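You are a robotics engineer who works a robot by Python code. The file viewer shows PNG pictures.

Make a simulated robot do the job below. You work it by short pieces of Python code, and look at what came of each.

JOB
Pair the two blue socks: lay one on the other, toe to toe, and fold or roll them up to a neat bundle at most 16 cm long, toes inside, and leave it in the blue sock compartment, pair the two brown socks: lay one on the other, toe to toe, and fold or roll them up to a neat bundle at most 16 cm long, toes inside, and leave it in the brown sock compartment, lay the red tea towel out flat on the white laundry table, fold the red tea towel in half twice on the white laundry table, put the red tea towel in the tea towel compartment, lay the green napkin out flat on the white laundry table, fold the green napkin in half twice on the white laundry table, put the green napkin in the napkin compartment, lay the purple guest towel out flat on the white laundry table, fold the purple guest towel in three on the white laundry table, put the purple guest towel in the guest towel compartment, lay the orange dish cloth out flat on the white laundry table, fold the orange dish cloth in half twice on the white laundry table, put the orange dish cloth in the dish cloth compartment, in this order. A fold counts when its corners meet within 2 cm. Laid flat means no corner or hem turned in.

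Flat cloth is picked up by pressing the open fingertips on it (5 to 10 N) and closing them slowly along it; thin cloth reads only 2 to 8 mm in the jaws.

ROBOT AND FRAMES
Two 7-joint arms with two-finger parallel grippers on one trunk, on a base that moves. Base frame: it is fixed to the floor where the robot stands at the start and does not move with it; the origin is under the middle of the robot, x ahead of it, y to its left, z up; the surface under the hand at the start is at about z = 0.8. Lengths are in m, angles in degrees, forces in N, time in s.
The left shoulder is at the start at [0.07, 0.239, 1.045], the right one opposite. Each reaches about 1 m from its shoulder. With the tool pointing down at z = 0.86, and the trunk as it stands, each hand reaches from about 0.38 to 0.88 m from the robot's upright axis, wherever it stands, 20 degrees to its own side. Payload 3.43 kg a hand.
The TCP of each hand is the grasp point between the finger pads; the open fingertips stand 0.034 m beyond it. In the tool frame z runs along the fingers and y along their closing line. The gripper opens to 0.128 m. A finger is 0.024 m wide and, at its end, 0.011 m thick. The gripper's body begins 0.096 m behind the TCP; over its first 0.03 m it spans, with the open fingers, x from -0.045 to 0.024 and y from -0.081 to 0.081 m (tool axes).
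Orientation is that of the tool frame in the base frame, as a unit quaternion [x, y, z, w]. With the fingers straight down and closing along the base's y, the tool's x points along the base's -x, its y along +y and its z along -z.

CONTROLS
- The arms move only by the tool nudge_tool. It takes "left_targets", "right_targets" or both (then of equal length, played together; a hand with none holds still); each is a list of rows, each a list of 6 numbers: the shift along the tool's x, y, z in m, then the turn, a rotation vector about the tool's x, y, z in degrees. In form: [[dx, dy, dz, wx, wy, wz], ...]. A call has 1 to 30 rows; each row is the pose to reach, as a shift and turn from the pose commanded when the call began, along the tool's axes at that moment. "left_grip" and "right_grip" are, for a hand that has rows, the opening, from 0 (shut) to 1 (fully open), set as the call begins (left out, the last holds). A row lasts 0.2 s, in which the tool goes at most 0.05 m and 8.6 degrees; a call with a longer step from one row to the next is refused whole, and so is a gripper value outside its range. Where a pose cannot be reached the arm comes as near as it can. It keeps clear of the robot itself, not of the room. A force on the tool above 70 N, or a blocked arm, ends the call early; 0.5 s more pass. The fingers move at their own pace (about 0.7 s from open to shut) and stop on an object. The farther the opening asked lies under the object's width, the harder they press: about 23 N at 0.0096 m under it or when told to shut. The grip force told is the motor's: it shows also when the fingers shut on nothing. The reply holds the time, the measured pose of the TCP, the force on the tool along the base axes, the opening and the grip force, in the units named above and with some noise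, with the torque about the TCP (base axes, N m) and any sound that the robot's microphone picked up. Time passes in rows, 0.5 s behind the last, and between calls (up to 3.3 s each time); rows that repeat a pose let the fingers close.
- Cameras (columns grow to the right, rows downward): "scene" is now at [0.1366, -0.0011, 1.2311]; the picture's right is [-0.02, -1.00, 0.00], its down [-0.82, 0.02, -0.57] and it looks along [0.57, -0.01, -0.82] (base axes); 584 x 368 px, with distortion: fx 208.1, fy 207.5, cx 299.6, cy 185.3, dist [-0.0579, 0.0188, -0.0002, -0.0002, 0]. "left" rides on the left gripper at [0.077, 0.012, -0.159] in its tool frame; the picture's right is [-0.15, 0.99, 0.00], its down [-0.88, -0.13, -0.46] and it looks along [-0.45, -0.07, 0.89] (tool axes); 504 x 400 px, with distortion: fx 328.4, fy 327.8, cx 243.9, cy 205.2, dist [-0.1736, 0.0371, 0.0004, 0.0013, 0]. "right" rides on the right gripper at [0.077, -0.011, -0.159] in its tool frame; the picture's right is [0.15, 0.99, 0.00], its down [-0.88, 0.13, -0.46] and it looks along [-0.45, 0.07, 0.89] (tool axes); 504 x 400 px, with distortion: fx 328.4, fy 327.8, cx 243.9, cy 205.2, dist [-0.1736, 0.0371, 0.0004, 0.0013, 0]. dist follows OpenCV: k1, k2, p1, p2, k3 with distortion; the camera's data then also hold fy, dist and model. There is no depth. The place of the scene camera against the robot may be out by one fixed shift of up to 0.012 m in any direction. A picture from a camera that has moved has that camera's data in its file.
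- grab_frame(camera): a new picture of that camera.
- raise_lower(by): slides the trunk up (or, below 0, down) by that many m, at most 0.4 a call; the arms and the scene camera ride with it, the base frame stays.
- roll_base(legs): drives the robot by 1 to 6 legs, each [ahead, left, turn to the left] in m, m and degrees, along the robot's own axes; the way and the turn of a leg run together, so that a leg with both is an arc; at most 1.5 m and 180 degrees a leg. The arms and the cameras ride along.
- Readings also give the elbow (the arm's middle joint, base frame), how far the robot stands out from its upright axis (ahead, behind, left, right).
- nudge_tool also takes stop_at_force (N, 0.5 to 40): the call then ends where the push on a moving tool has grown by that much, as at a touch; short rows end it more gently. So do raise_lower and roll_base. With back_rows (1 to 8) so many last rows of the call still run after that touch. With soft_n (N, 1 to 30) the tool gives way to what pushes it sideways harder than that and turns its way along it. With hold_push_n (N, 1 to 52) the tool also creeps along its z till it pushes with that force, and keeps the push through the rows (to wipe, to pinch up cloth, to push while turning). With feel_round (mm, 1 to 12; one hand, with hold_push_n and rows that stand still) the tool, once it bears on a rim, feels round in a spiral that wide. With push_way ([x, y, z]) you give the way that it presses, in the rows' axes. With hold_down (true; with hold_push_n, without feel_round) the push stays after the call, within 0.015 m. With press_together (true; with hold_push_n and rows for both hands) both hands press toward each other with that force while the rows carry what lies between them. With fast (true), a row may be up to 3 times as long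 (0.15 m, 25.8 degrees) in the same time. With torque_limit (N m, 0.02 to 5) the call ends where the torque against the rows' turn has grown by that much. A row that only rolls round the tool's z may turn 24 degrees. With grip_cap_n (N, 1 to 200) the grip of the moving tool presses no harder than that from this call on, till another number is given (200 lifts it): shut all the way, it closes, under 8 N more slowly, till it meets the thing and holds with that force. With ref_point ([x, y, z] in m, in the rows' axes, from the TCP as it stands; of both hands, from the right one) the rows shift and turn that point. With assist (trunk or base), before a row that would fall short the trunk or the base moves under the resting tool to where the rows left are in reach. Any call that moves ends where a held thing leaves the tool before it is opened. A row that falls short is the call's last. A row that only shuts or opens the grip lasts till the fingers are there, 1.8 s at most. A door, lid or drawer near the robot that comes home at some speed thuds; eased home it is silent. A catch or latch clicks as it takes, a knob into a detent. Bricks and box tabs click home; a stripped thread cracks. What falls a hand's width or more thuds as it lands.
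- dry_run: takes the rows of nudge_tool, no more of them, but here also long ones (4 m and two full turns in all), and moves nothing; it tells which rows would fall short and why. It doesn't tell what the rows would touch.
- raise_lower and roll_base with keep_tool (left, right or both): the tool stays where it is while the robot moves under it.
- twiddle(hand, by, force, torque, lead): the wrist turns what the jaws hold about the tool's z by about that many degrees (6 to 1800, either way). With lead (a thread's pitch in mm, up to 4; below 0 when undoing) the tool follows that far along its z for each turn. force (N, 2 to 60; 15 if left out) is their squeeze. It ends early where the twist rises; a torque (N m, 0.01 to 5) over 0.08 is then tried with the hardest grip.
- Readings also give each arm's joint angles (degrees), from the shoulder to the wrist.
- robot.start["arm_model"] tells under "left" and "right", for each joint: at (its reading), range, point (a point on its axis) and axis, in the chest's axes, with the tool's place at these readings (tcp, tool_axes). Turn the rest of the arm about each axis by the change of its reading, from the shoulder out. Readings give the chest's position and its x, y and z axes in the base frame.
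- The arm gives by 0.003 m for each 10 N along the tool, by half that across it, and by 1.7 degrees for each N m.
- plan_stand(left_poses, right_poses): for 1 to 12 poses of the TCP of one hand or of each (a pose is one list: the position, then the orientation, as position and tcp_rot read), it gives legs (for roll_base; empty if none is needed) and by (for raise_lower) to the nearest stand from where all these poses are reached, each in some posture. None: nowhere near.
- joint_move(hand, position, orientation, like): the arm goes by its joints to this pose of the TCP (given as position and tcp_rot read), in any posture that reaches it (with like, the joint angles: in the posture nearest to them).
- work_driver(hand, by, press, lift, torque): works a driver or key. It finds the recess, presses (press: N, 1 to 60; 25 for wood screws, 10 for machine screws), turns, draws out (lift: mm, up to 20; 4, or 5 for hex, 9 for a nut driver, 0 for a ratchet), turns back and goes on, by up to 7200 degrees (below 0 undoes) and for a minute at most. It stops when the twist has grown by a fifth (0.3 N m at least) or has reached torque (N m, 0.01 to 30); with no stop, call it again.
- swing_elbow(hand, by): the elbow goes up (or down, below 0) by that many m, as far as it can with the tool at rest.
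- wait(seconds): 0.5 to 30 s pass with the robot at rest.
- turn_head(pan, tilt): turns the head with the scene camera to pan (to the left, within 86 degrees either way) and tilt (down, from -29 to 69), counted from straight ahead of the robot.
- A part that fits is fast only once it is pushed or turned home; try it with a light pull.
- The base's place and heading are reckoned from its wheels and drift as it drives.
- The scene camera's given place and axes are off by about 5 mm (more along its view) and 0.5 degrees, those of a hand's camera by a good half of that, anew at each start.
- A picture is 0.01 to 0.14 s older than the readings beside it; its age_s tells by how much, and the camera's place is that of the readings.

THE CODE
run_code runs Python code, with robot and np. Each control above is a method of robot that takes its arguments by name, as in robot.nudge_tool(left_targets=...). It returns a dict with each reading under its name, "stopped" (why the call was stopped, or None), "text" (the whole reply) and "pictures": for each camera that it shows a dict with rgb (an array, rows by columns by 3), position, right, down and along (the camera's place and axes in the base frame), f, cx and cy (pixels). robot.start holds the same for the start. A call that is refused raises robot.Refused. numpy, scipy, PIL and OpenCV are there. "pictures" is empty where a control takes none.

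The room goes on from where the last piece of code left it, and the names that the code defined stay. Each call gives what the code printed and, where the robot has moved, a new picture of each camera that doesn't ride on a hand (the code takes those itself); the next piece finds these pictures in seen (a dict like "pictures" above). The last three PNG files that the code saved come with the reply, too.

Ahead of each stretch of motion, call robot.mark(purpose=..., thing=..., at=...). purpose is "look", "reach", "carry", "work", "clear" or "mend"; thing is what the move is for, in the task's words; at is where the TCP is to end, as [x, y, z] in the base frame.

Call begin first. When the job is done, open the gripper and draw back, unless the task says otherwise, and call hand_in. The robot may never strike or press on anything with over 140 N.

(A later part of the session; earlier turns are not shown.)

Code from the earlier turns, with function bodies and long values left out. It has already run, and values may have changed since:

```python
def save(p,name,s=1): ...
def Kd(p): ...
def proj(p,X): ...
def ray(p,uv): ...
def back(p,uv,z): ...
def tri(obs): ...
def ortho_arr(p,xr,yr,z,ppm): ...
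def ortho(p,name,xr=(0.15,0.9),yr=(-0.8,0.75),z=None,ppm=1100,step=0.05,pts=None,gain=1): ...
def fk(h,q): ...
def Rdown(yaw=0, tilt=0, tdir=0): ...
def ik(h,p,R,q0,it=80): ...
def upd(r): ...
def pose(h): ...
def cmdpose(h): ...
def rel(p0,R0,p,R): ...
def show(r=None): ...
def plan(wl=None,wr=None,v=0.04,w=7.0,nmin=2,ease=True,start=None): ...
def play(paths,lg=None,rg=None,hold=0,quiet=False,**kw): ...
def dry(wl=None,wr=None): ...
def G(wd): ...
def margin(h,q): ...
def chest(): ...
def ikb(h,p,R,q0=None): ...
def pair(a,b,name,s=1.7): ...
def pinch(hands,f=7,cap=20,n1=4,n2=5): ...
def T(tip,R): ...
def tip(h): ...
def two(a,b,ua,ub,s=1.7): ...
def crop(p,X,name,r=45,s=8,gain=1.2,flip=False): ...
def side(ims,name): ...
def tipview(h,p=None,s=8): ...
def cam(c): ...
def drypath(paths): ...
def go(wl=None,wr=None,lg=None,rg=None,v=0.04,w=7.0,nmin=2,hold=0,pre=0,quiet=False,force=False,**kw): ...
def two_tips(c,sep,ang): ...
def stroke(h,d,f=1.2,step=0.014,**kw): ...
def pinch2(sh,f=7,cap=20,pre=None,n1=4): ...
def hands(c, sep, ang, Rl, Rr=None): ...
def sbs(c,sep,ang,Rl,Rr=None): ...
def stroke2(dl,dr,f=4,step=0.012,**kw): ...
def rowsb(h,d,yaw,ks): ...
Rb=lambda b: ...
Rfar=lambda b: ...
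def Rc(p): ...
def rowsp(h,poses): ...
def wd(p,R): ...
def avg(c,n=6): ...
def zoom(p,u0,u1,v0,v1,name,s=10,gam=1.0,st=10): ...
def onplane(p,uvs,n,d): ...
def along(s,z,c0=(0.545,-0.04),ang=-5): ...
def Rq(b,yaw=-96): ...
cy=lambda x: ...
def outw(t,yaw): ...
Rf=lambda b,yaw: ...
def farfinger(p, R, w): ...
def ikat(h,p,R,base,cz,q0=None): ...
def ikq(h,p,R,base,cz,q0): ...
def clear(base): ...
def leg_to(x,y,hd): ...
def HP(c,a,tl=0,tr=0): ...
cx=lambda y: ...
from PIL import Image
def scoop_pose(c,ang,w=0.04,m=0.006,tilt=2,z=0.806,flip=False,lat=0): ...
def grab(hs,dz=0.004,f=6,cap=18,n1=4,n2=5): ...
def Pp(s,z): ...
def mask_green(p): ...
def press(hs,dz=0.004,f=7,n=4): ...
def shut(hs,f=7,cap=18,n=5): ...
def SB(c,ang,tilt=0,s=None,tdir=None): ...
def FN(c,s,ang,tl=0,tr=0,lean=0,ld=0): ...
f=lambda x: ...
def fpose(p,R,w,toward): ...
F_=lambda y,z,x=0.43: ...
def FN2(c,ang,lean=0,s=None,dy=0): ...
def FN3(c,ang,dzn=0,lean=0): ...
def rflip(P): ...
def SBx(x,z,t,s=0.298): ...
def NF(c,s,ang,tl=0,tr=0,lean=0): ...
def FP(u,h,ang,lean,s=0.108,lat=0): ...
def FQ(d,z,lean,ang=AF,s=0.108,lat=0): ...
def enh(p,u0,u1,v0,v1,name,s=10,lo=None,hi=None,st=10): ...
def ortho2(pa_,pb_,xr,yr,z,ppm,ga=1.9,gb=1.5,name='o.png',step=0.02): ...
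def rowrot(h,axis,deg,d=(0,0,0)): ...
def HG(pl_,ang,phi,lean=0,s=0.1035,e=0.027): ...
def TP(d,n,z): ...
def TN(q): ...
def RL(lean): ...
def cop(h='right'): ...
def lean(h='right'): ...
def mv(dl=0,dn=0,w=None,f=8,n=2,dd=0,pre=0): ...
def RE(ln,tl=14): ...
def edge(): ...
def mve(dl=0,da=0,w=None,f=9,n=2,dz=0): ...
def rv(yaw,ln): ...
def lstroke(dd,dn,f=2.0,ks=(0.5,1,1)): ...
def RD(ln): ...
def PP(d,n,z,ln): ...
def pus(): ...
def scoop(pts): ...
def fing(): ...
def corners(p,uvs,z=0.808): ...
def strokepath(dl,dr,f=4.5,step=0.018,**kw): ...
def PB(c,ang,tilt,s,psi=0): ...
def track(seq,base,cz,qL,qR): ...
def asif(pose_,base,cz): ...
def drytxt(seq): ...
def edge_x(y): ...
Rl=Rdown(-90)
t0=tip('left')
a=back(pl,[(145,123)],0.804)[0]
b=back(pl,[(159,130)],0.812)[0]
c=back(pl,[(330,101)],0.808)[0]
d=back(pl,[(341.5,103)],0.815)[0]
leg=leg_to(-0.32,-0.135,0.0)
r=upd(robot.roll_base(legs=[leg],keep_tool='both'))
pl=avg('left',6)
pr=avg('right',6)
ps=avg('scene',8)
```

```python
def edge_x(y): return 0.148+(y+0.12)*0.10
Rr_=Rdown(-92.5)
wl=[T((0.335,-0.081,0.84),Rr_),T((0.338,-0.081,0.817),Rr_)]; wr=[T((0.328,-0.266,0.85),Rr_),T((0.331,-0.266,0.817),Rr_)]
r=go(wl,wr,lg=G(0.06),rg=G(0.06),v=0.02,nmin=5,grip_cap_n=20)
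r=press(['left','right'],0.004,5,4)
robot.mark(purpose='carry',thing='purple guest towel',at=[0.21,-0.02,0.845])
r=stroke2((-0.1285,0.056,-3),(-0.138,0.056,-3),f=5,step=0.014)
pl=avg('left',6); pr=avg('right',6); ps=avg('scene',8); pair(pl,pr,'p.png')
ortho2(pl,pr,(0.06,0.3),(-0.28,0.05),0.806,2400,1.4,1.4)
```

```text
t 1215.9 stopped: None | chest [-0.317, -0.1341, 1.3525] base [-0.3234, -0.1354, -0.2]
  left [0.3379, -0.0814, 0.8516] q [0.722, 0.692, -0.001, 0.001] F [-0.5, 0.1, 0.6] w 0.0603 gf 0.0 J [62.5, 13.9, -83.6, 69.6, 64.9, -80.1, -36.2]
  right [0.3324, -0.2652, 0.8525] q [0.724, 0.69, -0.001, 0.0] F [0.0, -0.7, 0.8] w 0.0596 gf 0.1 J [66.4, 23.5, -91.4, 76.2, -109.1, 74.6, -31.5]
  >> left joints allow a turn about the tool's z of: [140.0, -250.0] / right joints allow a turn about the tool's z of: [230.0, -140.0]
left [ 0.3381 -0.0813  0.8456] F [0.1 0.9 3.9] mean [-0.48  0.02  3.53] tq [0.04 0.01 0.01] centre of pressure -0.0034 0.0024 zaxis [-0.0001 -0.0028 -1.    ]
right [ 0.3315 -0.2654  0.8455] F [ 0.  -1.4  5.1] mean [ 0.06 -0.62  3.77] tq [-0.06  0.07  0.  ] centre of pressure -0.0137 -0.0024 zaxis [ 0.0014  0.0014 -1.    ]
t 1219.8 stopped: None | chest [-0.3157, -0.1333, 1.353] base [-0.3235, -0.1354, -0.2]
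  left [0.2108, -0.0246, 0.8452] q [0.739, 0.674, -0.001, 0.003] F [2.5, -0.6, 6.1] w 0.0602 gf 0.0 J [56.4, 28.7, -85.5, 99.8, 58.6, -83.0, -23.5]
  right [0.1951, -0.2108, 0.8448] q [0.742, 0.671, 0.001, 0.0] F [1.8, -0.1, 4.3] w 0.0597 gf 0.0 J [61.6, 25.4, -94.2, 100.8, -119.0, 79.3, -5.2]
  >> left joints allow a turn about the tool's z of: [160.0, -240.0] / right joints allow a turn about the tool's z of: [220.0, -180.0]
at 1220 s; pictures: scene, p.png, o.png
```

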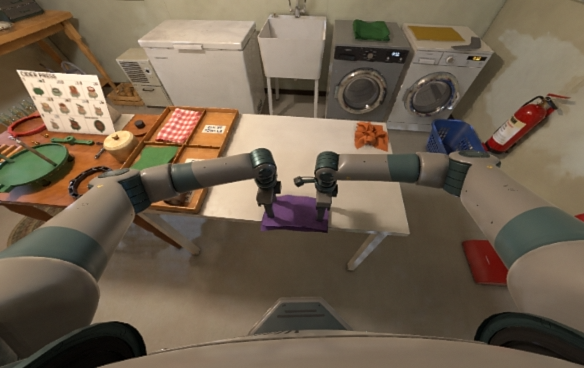

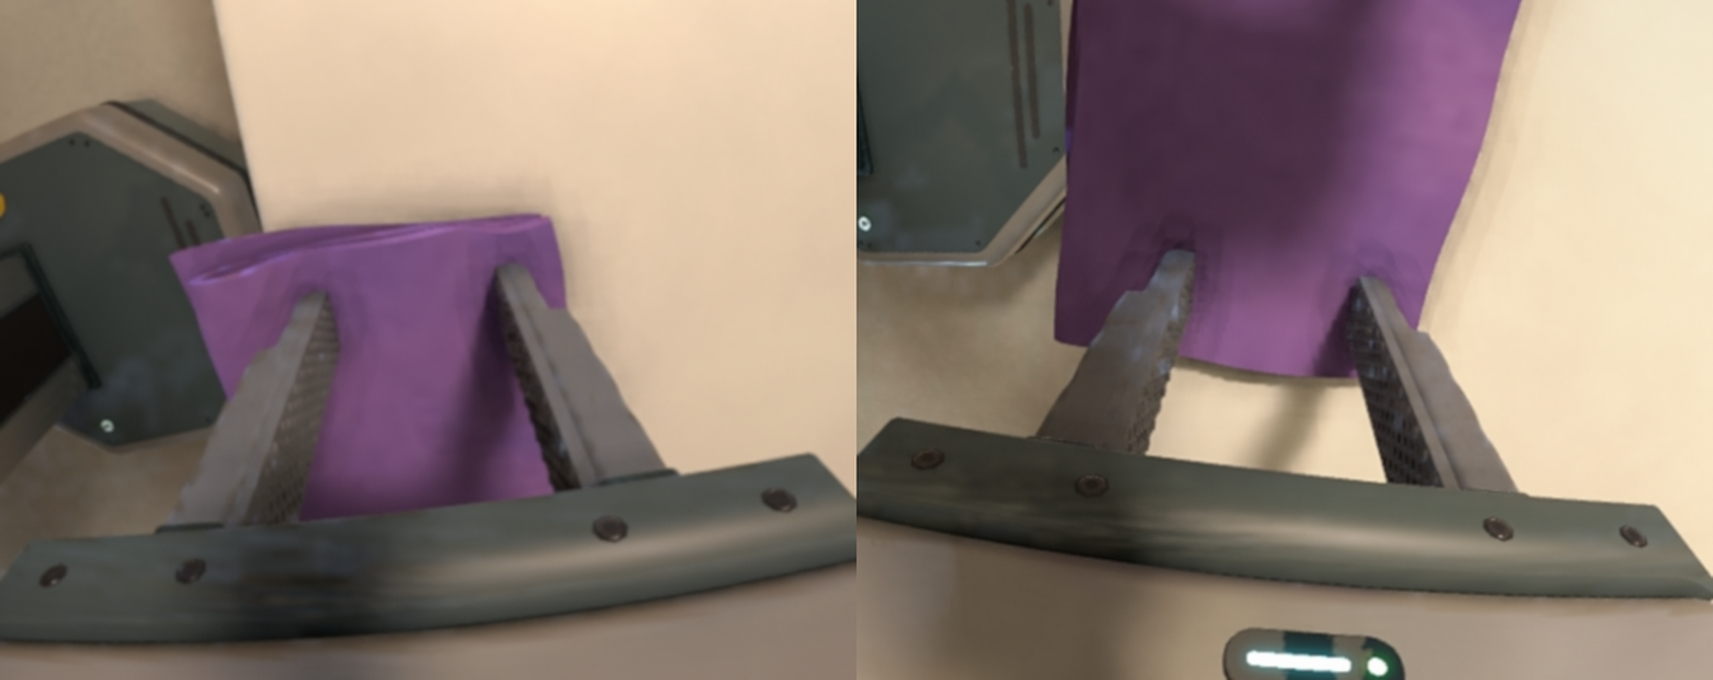

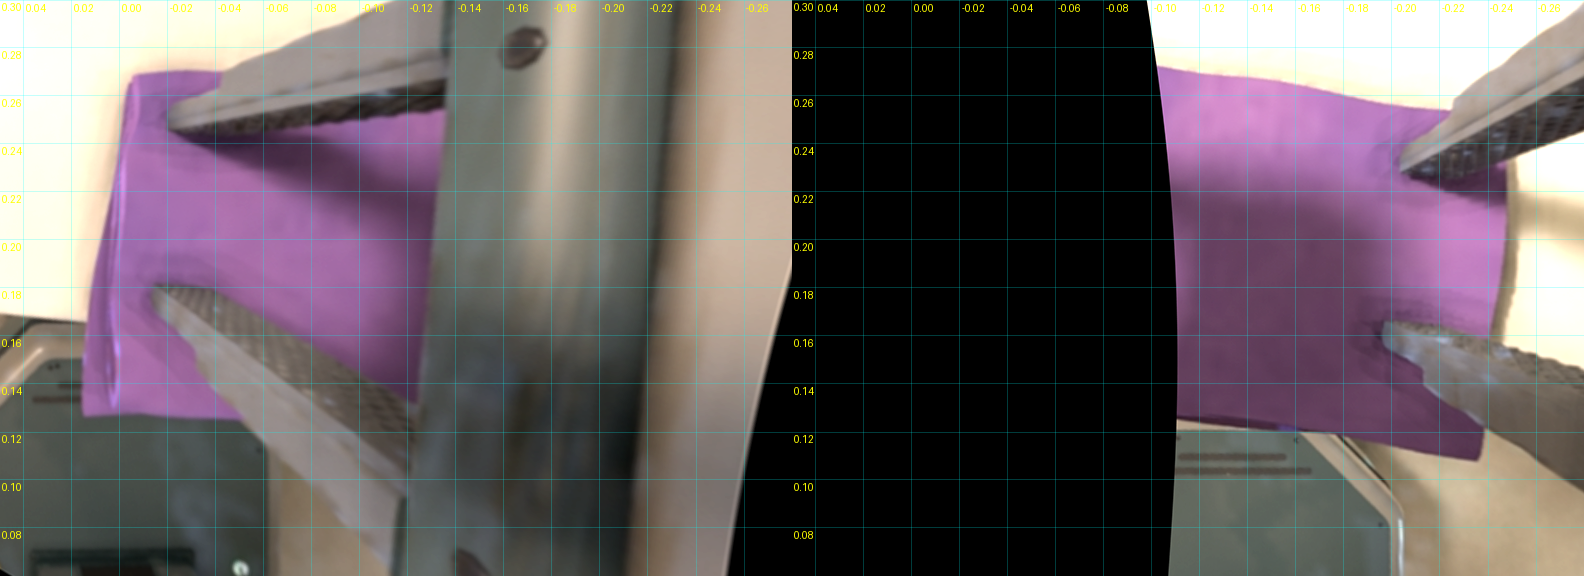

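```python
ANG=-5.7; uE=np.array([np.cos(np.radians(ANG)),np.sin(np.radians(ANG)),0]); nE=np.array([-uE[1],uE[0],0])
E0=np.array([edge_x(-0.116),-0.116,0])
def BP(u,z,tl,psi,s=0.19,du=-0.001):
    L,R=PB(E0+uE*u+[0,0,z],ANG,tl,s,psi); return (L[0]+uE*du,L[1]),(R[0]-uE*du,R[1])
W=[BP(0.052,0.838,2,0,0.187),BP(0.03,0.866,20,-5),BP(-0.015,0.862,42,-10),BP(-0.038,0.832,55,-12),BP(-0.034,0.806,58,-12),BP(-0.02,0.803,58,-12)]
pa=plan([w[0] for w in W],[w[1] for w in W],0.025,6.5); print(len(pa['left']),drypath(pa))
# the whole later way, on paper
seq=[w for w in W[1:]]+[BP(-0.005,0.809,58,-12),BP(0.02,0.88,35,-12),BP(0.06,0.96,10,-12)]
print(drytxt(seq))
bt=(-0.01,0.29,5)
for cz in (1.355,1.28):
    s2=list(seq)
    c0=np.array(TP(0.347,-0.16,0.825))
    for k in range(1,7):
        b=np.array([-0.3235,-0.1354,-0.2])+(np.array(bt)-[-0.3235,-0.1354,-0.2])*k/6
        c=(E0+uE*0.06+[0,0,0.96])*(1-k/6)+np.array(TP(0.347,-0.05,1.0))*k/6
        L,R=PB(c,ANG+(84.1-ANG)*k/6,5,0.19,-12); s2.append((asif(L,b,1.355+(cz-1.355)*k/6),asif(R,b,1.355+(cz-1.355)*k/6)))
    for n,z,tl in ((-0.05,0.92,5),(-0.11,0.86,20),(-0.165,0.82,35)):
        L,R=PB(TP(0.347,n,z),84.1,tl,0.19,-12); s2.append((asif(L,bt,cz),asif(R,bt,cz)))
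    print(cz,drytxt(s2)[:500])
```

```text
DRY(13 rows): right hand would fall short: row 11, 12 (row 11: joint 3, 6 at its end (1 is at the shoulder); short by 0.005 m and 1.0 degrees; another posture of the arm reaches the last pose; with assist the robot looks for a place from which the rows are in reach)
13 False
right hand would fall short: row 4 (row 4: joint 3, 6 at its end (1 is at the shoulder); short by 0.018 m and 3.0 degrees; another posture of the arm reaches the last pose; with assist the robot looks for a place from which the rows are in reach)
1.355 right hand would fall short: row 4 (row 4: joint 3, 6 at its end (1 is at the shoulder); short by 0.018 m and 3.0 degrees; another posture of the arm reaches the last pose; with assist the robot looks for a place from which the rows are in reach)
1.28 right hand would fall short: row 4 (row 4: joint 3, 6 at its end (1 is at the shoulder); short by 0.018 m and 3.0 degrees; another posture of the arm reaches the last pose; with assist the robot looks for a place from which the rows are in reach)
at 1220 s; pictures: scene
```

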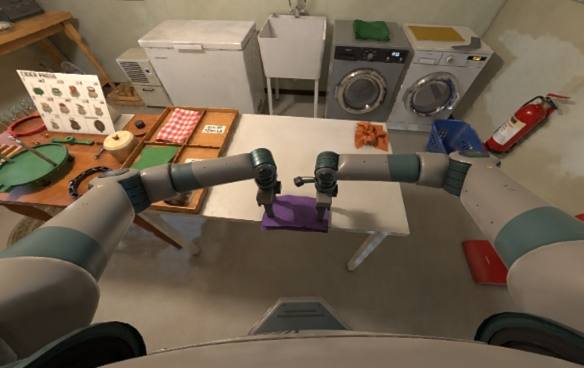

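```python
W=[BP(0.052,0.838,2,0,0.187),BP(0.03,0.866,18,-5),BP(-0.012,0.862,36,-10),BP(-0.034,0.832,46,-12),BP(-0.030,0.806,50,-12),BP(-0.014,0.803,53,-12)]
pa=plan([w[0] for w in W],[w[1] for w in W],0.025,6.5); ok=drypath(pa); print(len(pa['left']),ok)
if ok:
    robot.mark(purpose='reach',thing='purple guest towel',at=[float(v) for v in W[-1][0][0]])
    r=play(pa)
    pl=avg('left',6); pr=avg('right',6); ps=avg('scene',6); pair(pl,pr,'p.png')
    zoom(ps,240,360,190,270,'z3.png',s=10,gam=0.7)
    for h in ('left','right'): print(h,tip(h).round(4),'u',round((tip(h)-E0)@uE,4))
```

```text
12 True
t 1223.3 stopped: None | chest [-0.3193, -0.1334, 1.3514] base [-0.3235, -0.1354, -0.1]
  left [0.1157, -0.0088, 0.8218] q [0.694, 0.56, 0.228, 0.39] F [-0.9, 0.4, -0.4] w 0.0606 gf 0.1 J [28.5, 43.9, -93.8, 122.1, -29.0, -64.2, 4.4]
  right [0.0982, -0.199, 0.823] q [0.691, 0.565, 0.228, 0.389] F [0.8, 0.2, -0.8] w 0.0595 gf 0.1 J [63.6, -1.7, -139.9, 112.2, -156.9, 113.6, 61.0]
  >> left joints allow a turn about the tool's z of: [210.0, -280.0] / right joints allow a turn about the tool's z of: [110.0, -240.0]
left [ 0.1413 -0.0185  0.8017] u -0.0167
right [ 0.1239 -0.2085  0.8028] u -0.0152
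at 1223 s; pictures: scene, p.png, z3.png
```

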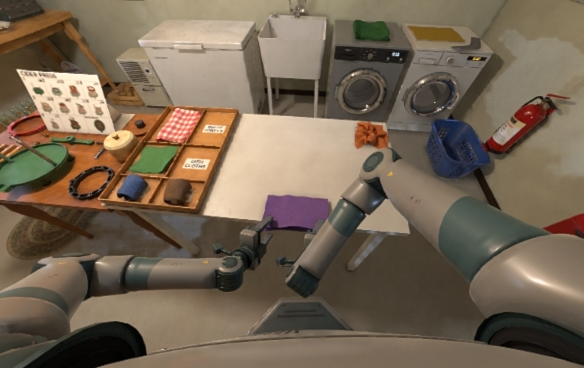

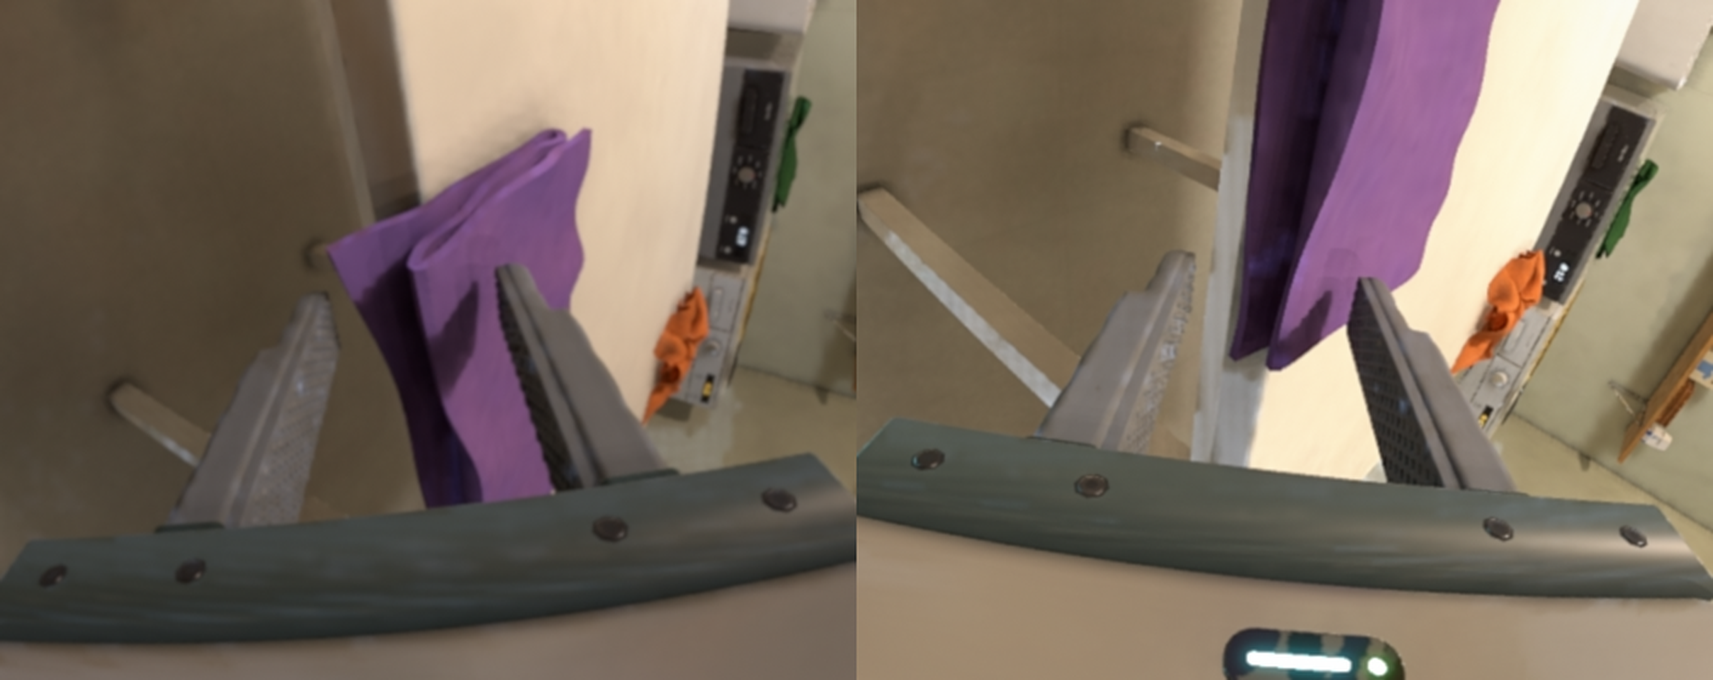

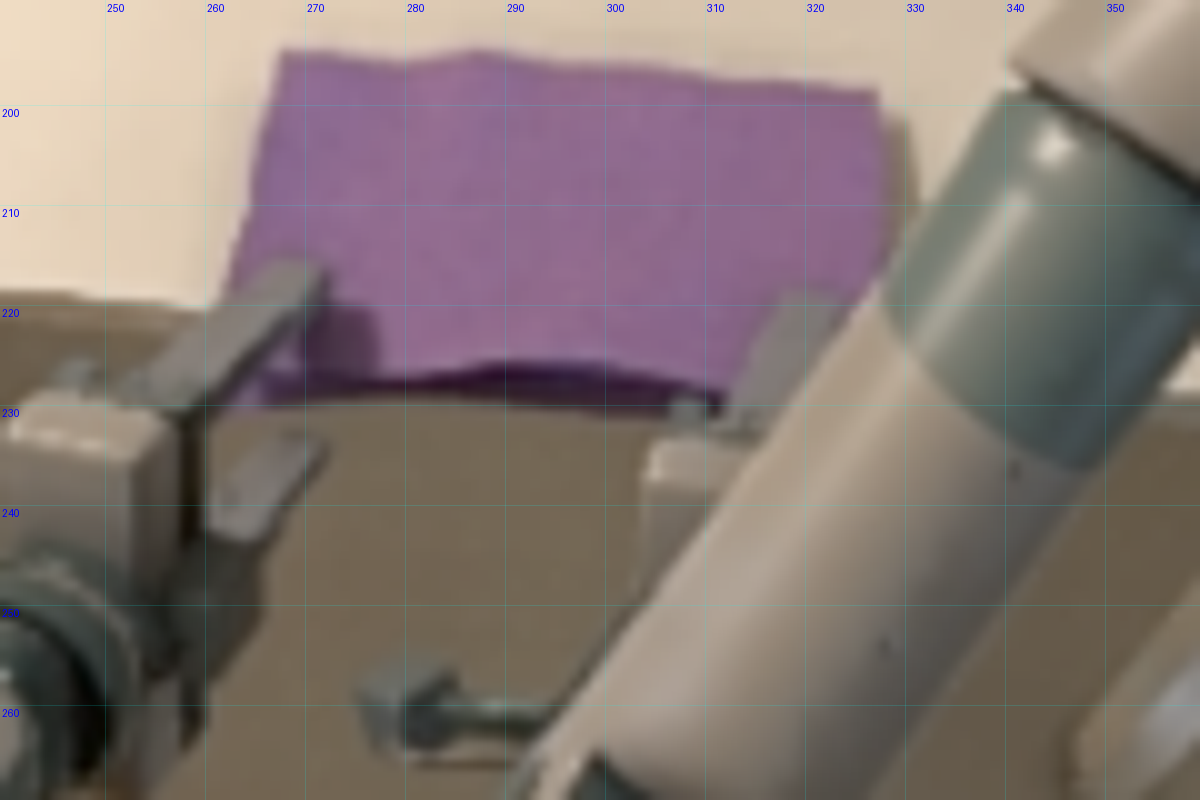

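```python
def onn(p,uv,nval):
    v=ray(p,[uv])[0]; o=np.array(p['position']); t=(nval-(o-E0)@nE)/(v@nE); X=o+t*v; return round((X-E0)@uE,4),round(X[2],4)
print('left n',(tip('left')-E0)@nE,'right n',(tip('right')-E0)@nE)
print('bottom corner',onn(pl,(193,146),0.126),'crease end',onn(pl,(243,156),0.116))
for uv in [(204,170),(214,190),(226,211),(236,234)]: print('hem',uv,[onn(pl,uv,n) for n in (0.11,0.095,0.08)])
print('right corner',onn(pr,(220,211),-0.124),'crease',onn(pr,(246,217),-0.124))
print('table edge',back(pl,[(245,100),(236,30)],0.8)@uE-E0@uE, back(pr,[(235,230),(232,270)],0.8)@uE-E0@uE)
zoom(pl,160,360,60,260,'z.png',s=5,gam=0.7); zoom(pr,160,360,100,260,'z2.png',s=5,gam=0.7)
```

```text
left n 0.09628645761781653 right n -0.09449848557650815
bottom corner (np.float64(-0.0335), np.float64(0.7838)) crease end (np.float64(-0.0189), np.float64(0.8076))
hem (204, 170) [(np.float64(-0.0332), np.float64(0.7875)), (np.float64(-0.0163), np.float64(0.7685)), (np.float64(0.0005), np.float64(0.7495))]
hem (214, 190) [(np.float64(-0.0468), np.float64(0.8067)), (np.float64(-0.032), np.float64(0.7905)), (np.float64(-0.0171), np.float64(0.7744))]
hem (226, 211) [(np.float64(-0.0583), np.float64(0.824)), (np.float64(-0.0451), np.float64(0.8104)), (np.float64(-0.032), np.float64(0.7968))]
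hem (236, 234) [(np.float64(-0.0694), np.float64(0.8384)), (np.float64(-0.0579), np.float64(0.8269)), (np.float64(-0.0464), np.float64(0.8154))]
right corner (np.float64(-0.0272), np.float64(0.7983)) crease (np.float64(-0.0185), np.float64(0.814))
table edge [0.0006 0.0023] [-0.0075 -0.0008]
at 1223 s; pictures: z.png, z2.png
```

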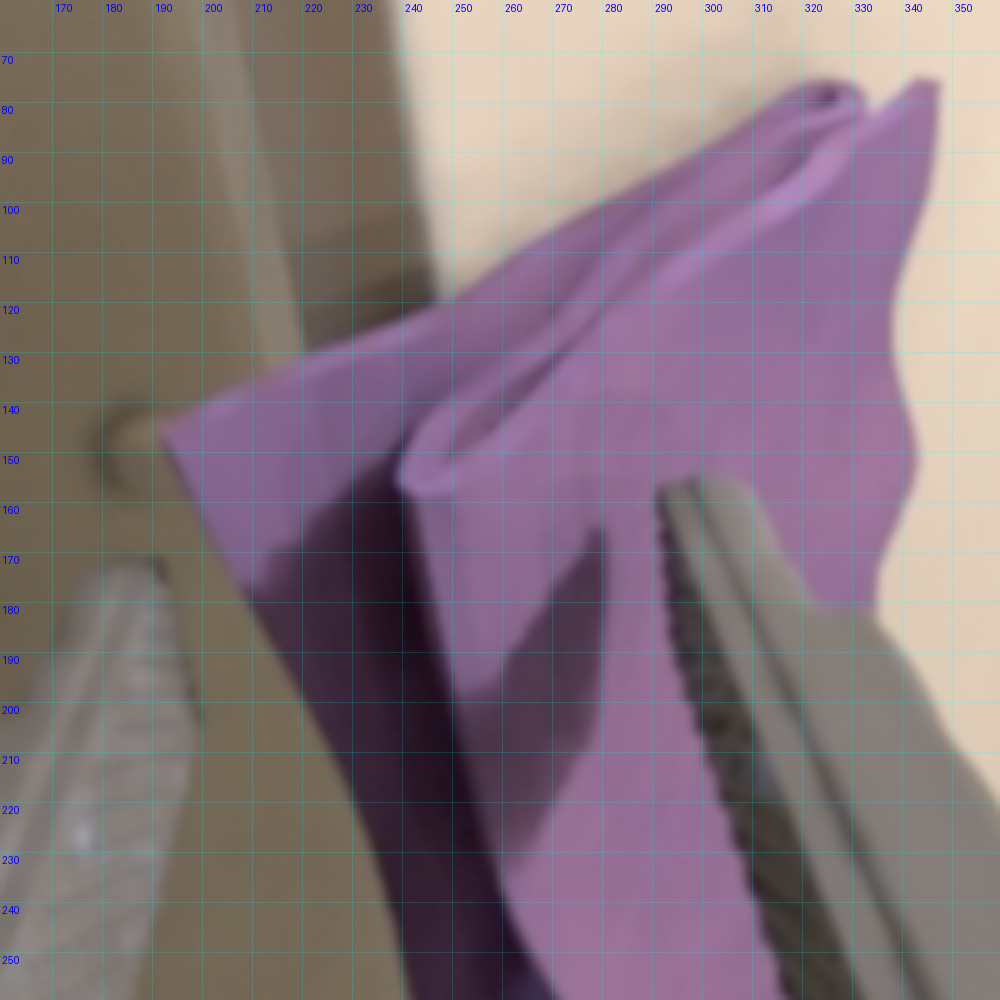

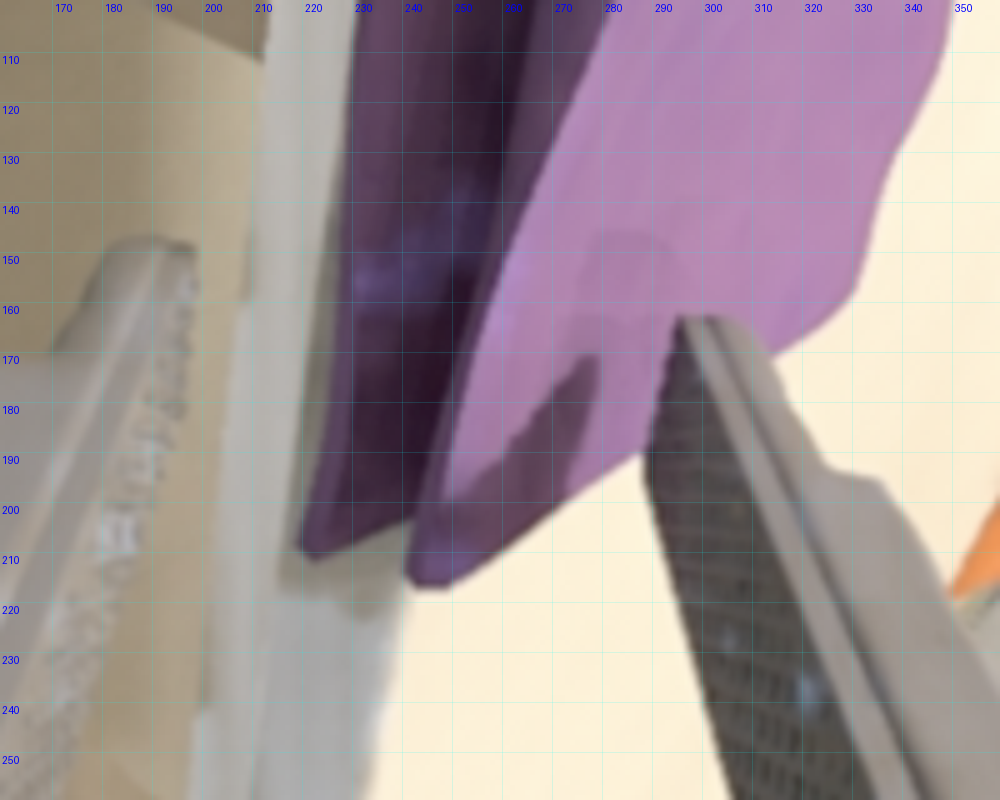

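```python
def BP2(uL,zL,uR,zR,tl=53): return BP(uL,zL,tl,-12,du=0)[0],BP(uR,zR,tl,-12,du=0)[1]
a=BP2(-0.009,0.800,-0.008,0.802); b=BP2(-0.002,0.8005,-0.001,0.8025)
r=play({'left':[a[0],b[0]],'right':[a[1],b[1]]},quiet=True)
a=BP2(-0.003,0.804,-0.002,0.805); b=BP2(-0.004,0.806,-0.0025,0.8065)
r=play({'left':[a[0],b[0]],'right':[a[1],b[1]]},lg=G(0.033),rg=G(0.033),grip_cap_n=20)
pl=avg('left',4); pr=avg('right',4)
im1=zoom(pl,160,360,60,260,None,s=4,gam=0.7); im2=zoom(pr,160,360,60,260,None,s=4,gam=0.7)
im=Image.new('RGB',(1600,800)); im.paste(im1,(0,0)); im.paste(im2,(800,0)); im.save('z.png')
for h in ('left','right'): print(h,tip(h).round(4),'u',round((tip(h)-E0)@uE,4))
```

```text
t 1226.1 stopped: None | chest [-0.3182, -0.1337, 1.3534] base [-0.3235, -0.1354, -0.2]
  left [0.1277, -0.0117, 0.827] q [0.691, 0.561, 0.229, 0.393] F [-0.5, -0.6, -0.4] w 0.0328 gf 0.5 J [30.0, 43.5, -93.7, 121.4, -27.9, -63.7, 4.7]
  right [0.1115, -0.2015, 0.8261] q [0.689, 0.564, 0.23, 0.392] F [0.4, 0.0, -0.3] w 0.033 gf 0.0 J [64.7, -1.1, -139.8, 111.7, -157.0, 112.3, 60.2]
  >> left joints allow a turn about the tool's z of: [210.0, -280.0] / right joints allow a turn about the tool's z of: [120.0, -240.0]
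left [ 0.1535 -0.0214  0.8071] u -0.0043
right [ 0.1373 -0.2111  0.8062] u -0.0016
at 1226 s; pictures: scene, z.png
```

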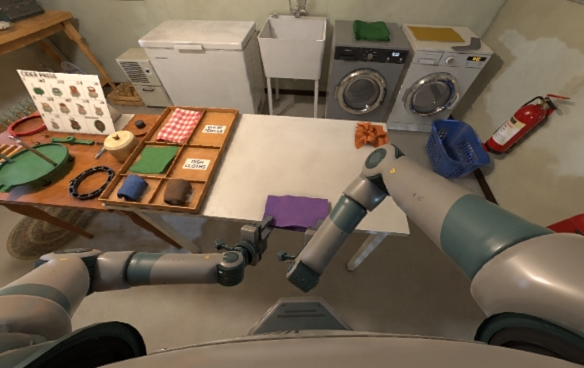

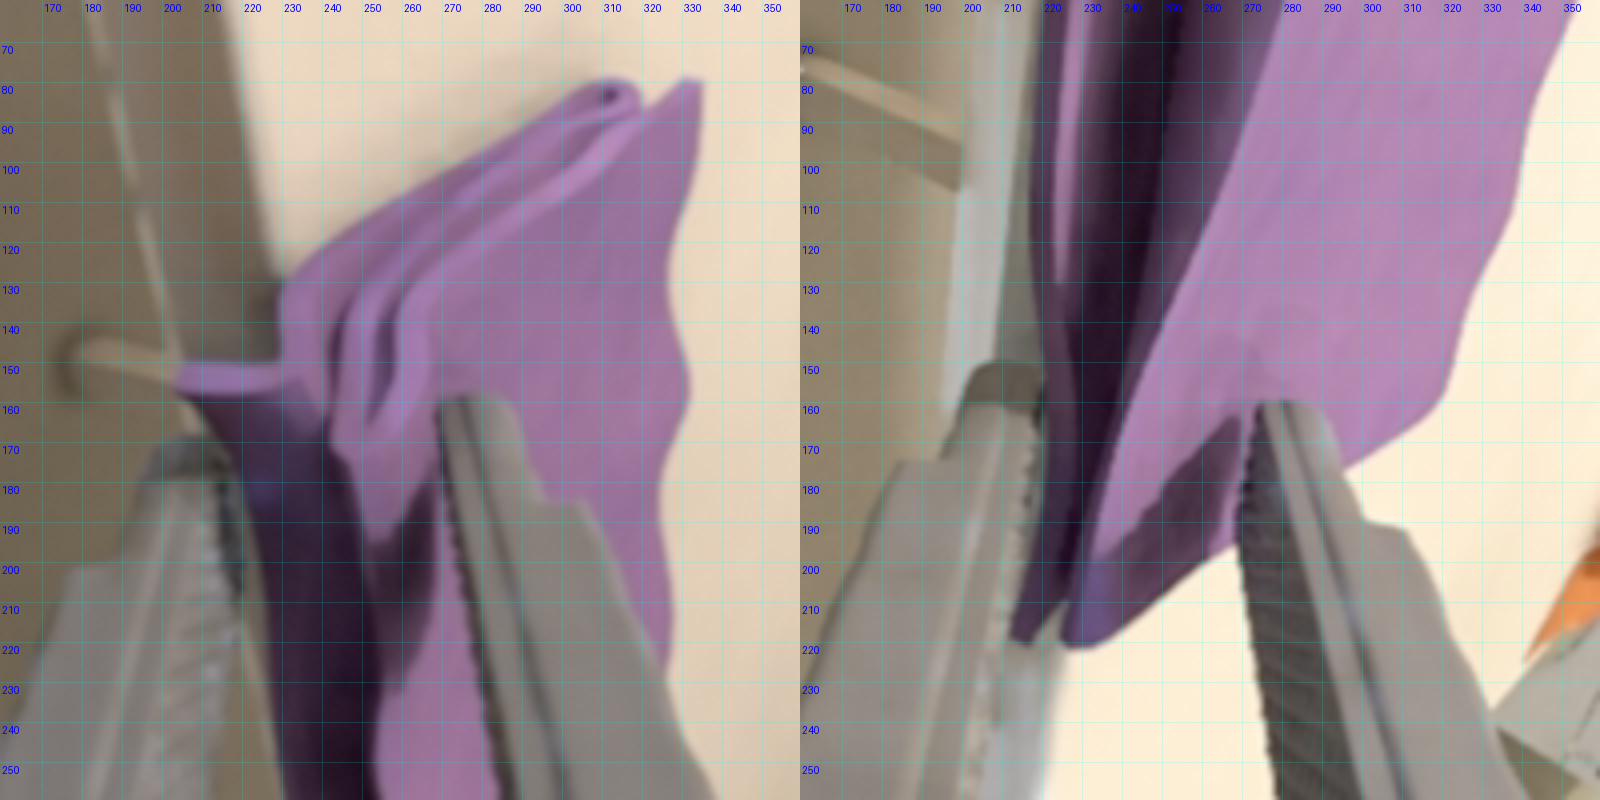

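```python
def onface(h,p,uv,off):
    "intersection with the plane tool-y = off; returns (depth from the tip, tool x)"
    P,Rm=pose(h); v=ray(p,[uv])[0]; o=np.array(p['position']); t=(off-(o-P)@Rm[:,1])/(v@Rm[:,1]); X=Rm.T@(o+t*v-P); return round(0.034-X[2],4),round(X[0],4)
def onx(h,p,uv,xv):
    P,Rm=pose(h); v=ray(p,[uv])[0]; o=np.array(p['position']); t=(xv-(o-P)@Rm[:,0])/(v@Rm[:,0]); X=Rm.T@(o+t*v-P); return round(0.034-X[2],4),round(X[1],4)
pl=avg('left',10); pr=avg('right',10)
print('tool y',pose('left')[1][:,1])
for uv in [(204,154),(230,152),(246,170),(235,128)]: print(uv,[onx('left',pl,uv,x) for x in (0.03,0.02)])
for uv in [(215,172),(219,184),(222,195),(226,220),(228,240)]: print(uv,[onx('left',pl,uv,x) for x in (0.012,0,-0.012)])
zoom(pl,170,300,100,260,'z.png',s=7,gam=0.55); zoom(pr,170,300,100,260,'z2.png',s=7,gam=0.55)
P,Rm=pose('left'); print([proj(pl,P+Rm@np.array([x,-0.0164,z])).round(0).tolist() for x in (0.012,-0.012) for z in (0.034,0.02,0.0)])
```

```text
tool y [ 0.5958 -0.0608  0.8008]
(204, 154) [(np.float64(0.0303), np.float64(-0.0147)), (np.float64(-0.0039), np.float64(-0.0205))]
(230, 152) [(np.float64(0.0335), np.float64(-0.0011)), (np.float64(-0.0), np.float64(-0.0039))]
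(246, 170) [(np.float64(0.0627), np.float64(0.0067)), (np.float64(0.0354), np.float64(0.0056))]
(235, 128) [(np.float64(-0.0185), np.float64(0.0003)), (np.float64(-0.063), np.float64(-0.0023))]
(215, 172) [(np.float64(0.0095), np.float64(-0.0139)), (np.float64(-0.024), np.float64(-0.0187)), (np.float64(-0.0575), np.float64(-0.0235))]
(219, 184) [(np.float64(0.0293), np.float64(-0.0102)), (np.float64(-0.0006), np.float64(-0.0143)), (np.float64(-0.0305), np.float64(-0.0184))]
(222, 195) [(np.float64(0.0443), np.float64(-0.0077)), (np.float64(0.0172), np.float64(-0.0113)), (np.float64(-0.0099), np.float64(-0.015))]
(226, 220) [(np.float64(0.0708), np.float64(-0.0044)), (np.float64(0.0485), np.float64(-0.0075)), (np.float64(0.0262), np.float64(-0.0106))]
(228, 240) [(np.float64(0.0869), np.float64(-0.0029)), (np.float64(0.0675), np.float64(-0.0057)), (np.float64(0.0482), np.float64(-0.0085))]
[[[212.0, 167.0]], [[210.0, 175.0]], [[207.0, 189.0]], [[219.0, 202.0]], [[218.0, 212.0]], [[215.0, 228.0]]]
at 1226 s; pictures: z.png, z2.png
```

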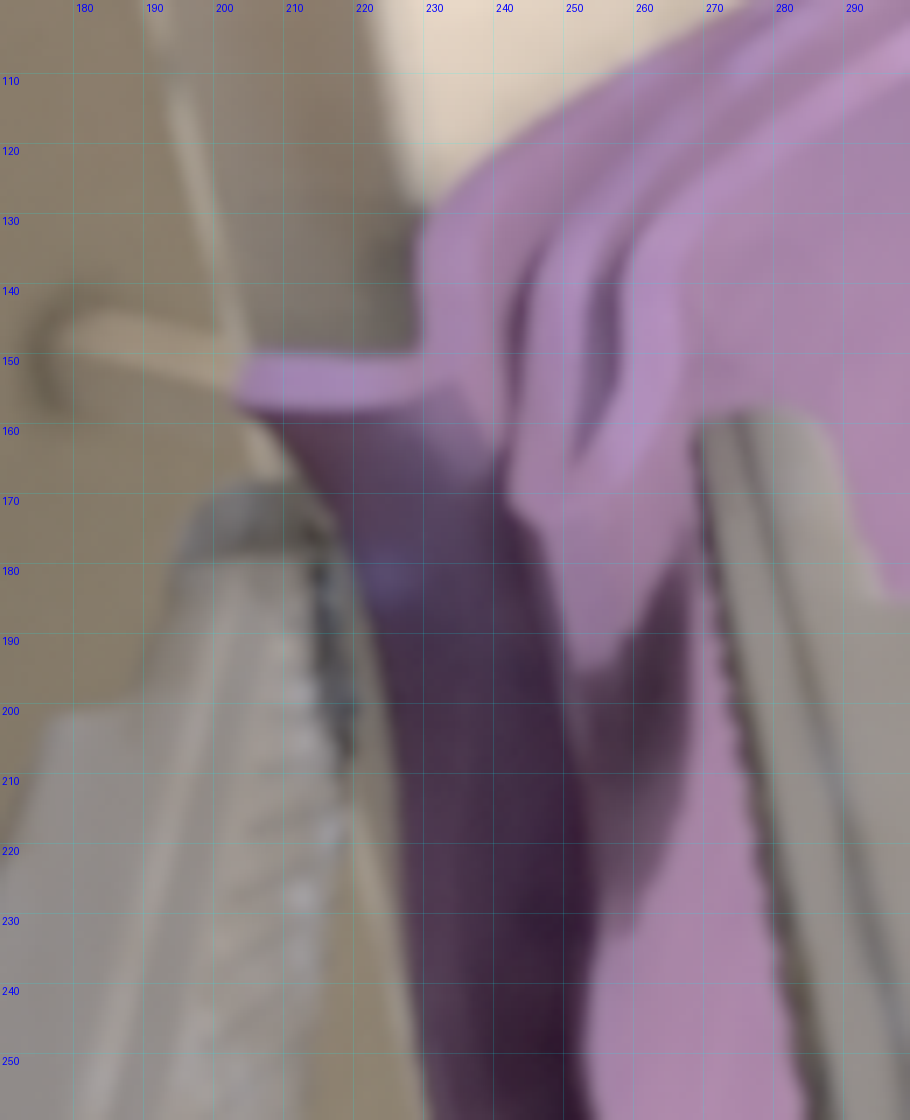

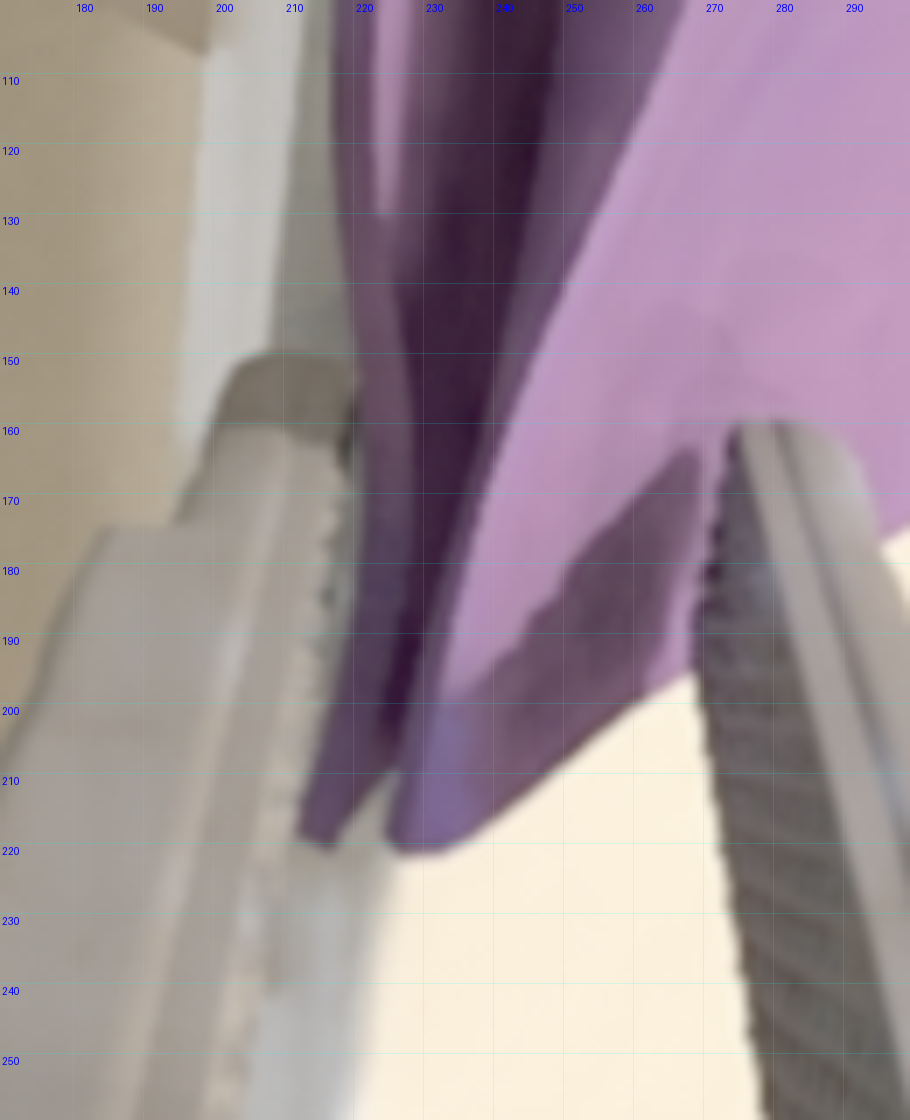

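```python
robot.mark(purpose='mend',thing='purple guest towel',at=[0.119,-0.011,0.837])
a=BP(-0.010,0.811,53,-12,du=0)[0]; b=BP(-0.0145,0.8165,53,-12,du=0)[0]
r=play({'left':[a,b]},hold=0)
pl=avg('left',6); zoom(pl,170,310,90,260,'z.png',s=6,gam=0.55)
print(tip('left').round(4),'u',round((tip('left')-E0)@uE,4))
```

```text
t 1226.9 stopped: None | chest [-0.3184, -0.1336, 1.3534] base [-0.3235, -0.1354, -0.2]
  left [0.1196, -0.0101, 0.836] q [0.692, 0.563, 0.226, 0.39] F [0.6, 0.6, 0.0] w 0.0328 gf 0.0 J [29.8, 44.3, -93.8, 124.0, -27.1, -65.1, 3.7]
  right [0.1114, -0.2016, 0.8261] q [0.689, 0.564, 0.23, 0.392] F [0.3, -0.2, 0.7] w 0.033 gf 0.1 J [64.7, -1.1, -139.8, 111.8, -157.0, 112.3, 60.2]
  >> left joints allow a turn about the tool's z of: [210.0, -280.0]
[ 0.1452 -0.0198  0.8158] u -0.0127
at 1227 s; pictures: scene, z.png
```

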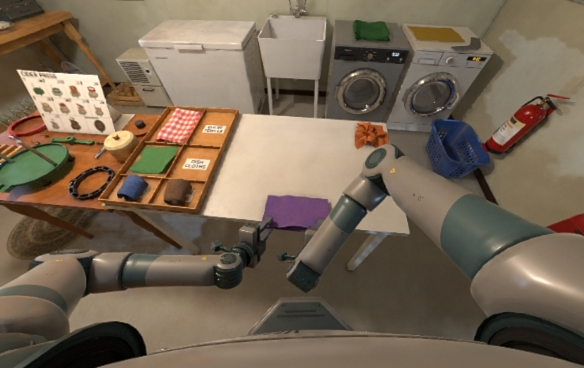

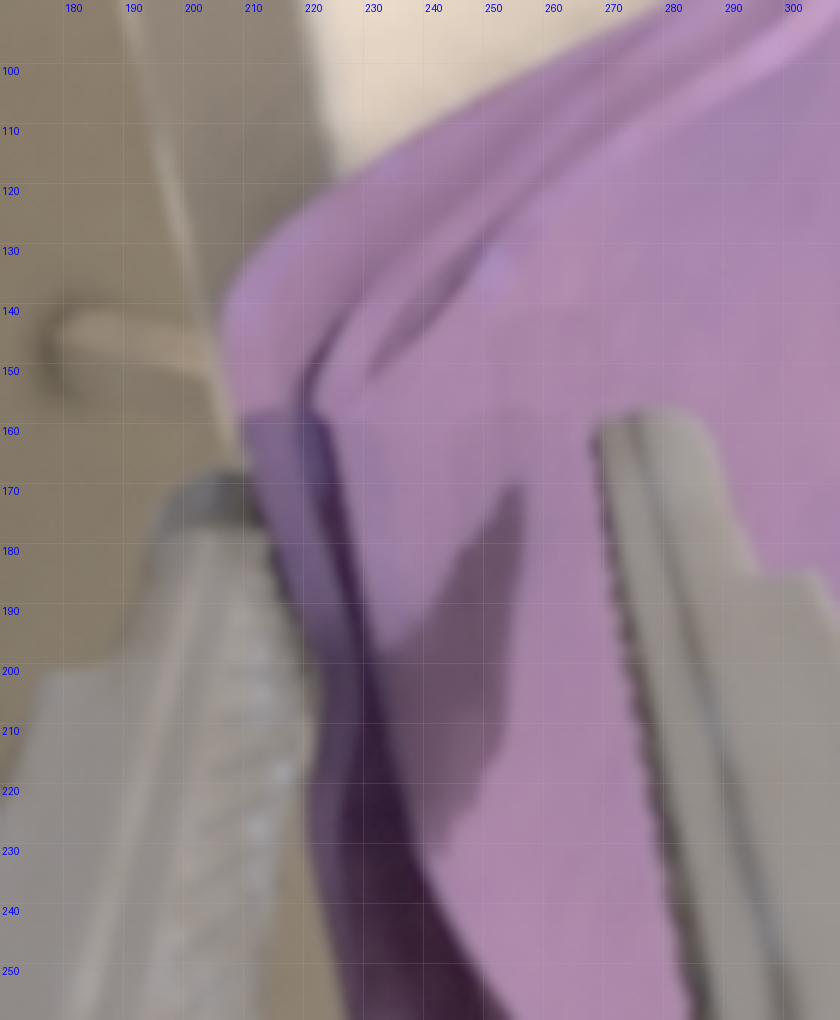

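```python
robot.mark(purpose='reach',thing='purple guest towel',at=[0.127,-0.012,0.83])
a=BP(-0.008,0.8125,53,-12,du=0)[0]; b=BP(-0.0035,0.8100,53,-12,du=0)[0]
r=play({'left':[a,b]},hold=0)
pl=avg('left',6); pr=avg('right',4)
im1=zoom(pl,170,310,90,260,None,s=6,gam=0.55); im2=zoom(pr,170,310,90,260,None,s=6,gam=0.55)
im=Image.new('RGB',(1680,1020)); im.paste(im1,(0,0)); im.paste(im2,(840,0)); im.save('z.png')
print(tip('left').round(4),'u',round((tip('left')-E0)@uE,4))
```

```text
t 1227.9 stopped: None | chest [-0.3182, -0.1337, 1.3534] base [-0.3235, -0.1354, -0.2]
  left [0.1289, -0.0111, 0.8312] q [0.689, 0.564, 0.229, 0.392] F [0.0, 0.0, 0.3] w 0.0328 gf 0.1 J [29.7, 43.6, -93.2, 122.2, -27.4, -64.4, 4.3]
  right [0.1115, -0.2016, 0.8261] q [0.689, 0.564, 0.23, 0.392] F [-0.7, -1.2, 0.3] w 0.033 gf 0.1 J [64.7, -1.1, -139.8, 111.8, -157.0, 112.3, 60.2]
  >> left joints allow a turn about the tool's z of: [210.0, -280.0]
[ 0.1547 -0.0207  0.8112] u -0.0032
at 1228 s; pictures: scene, z.png
```

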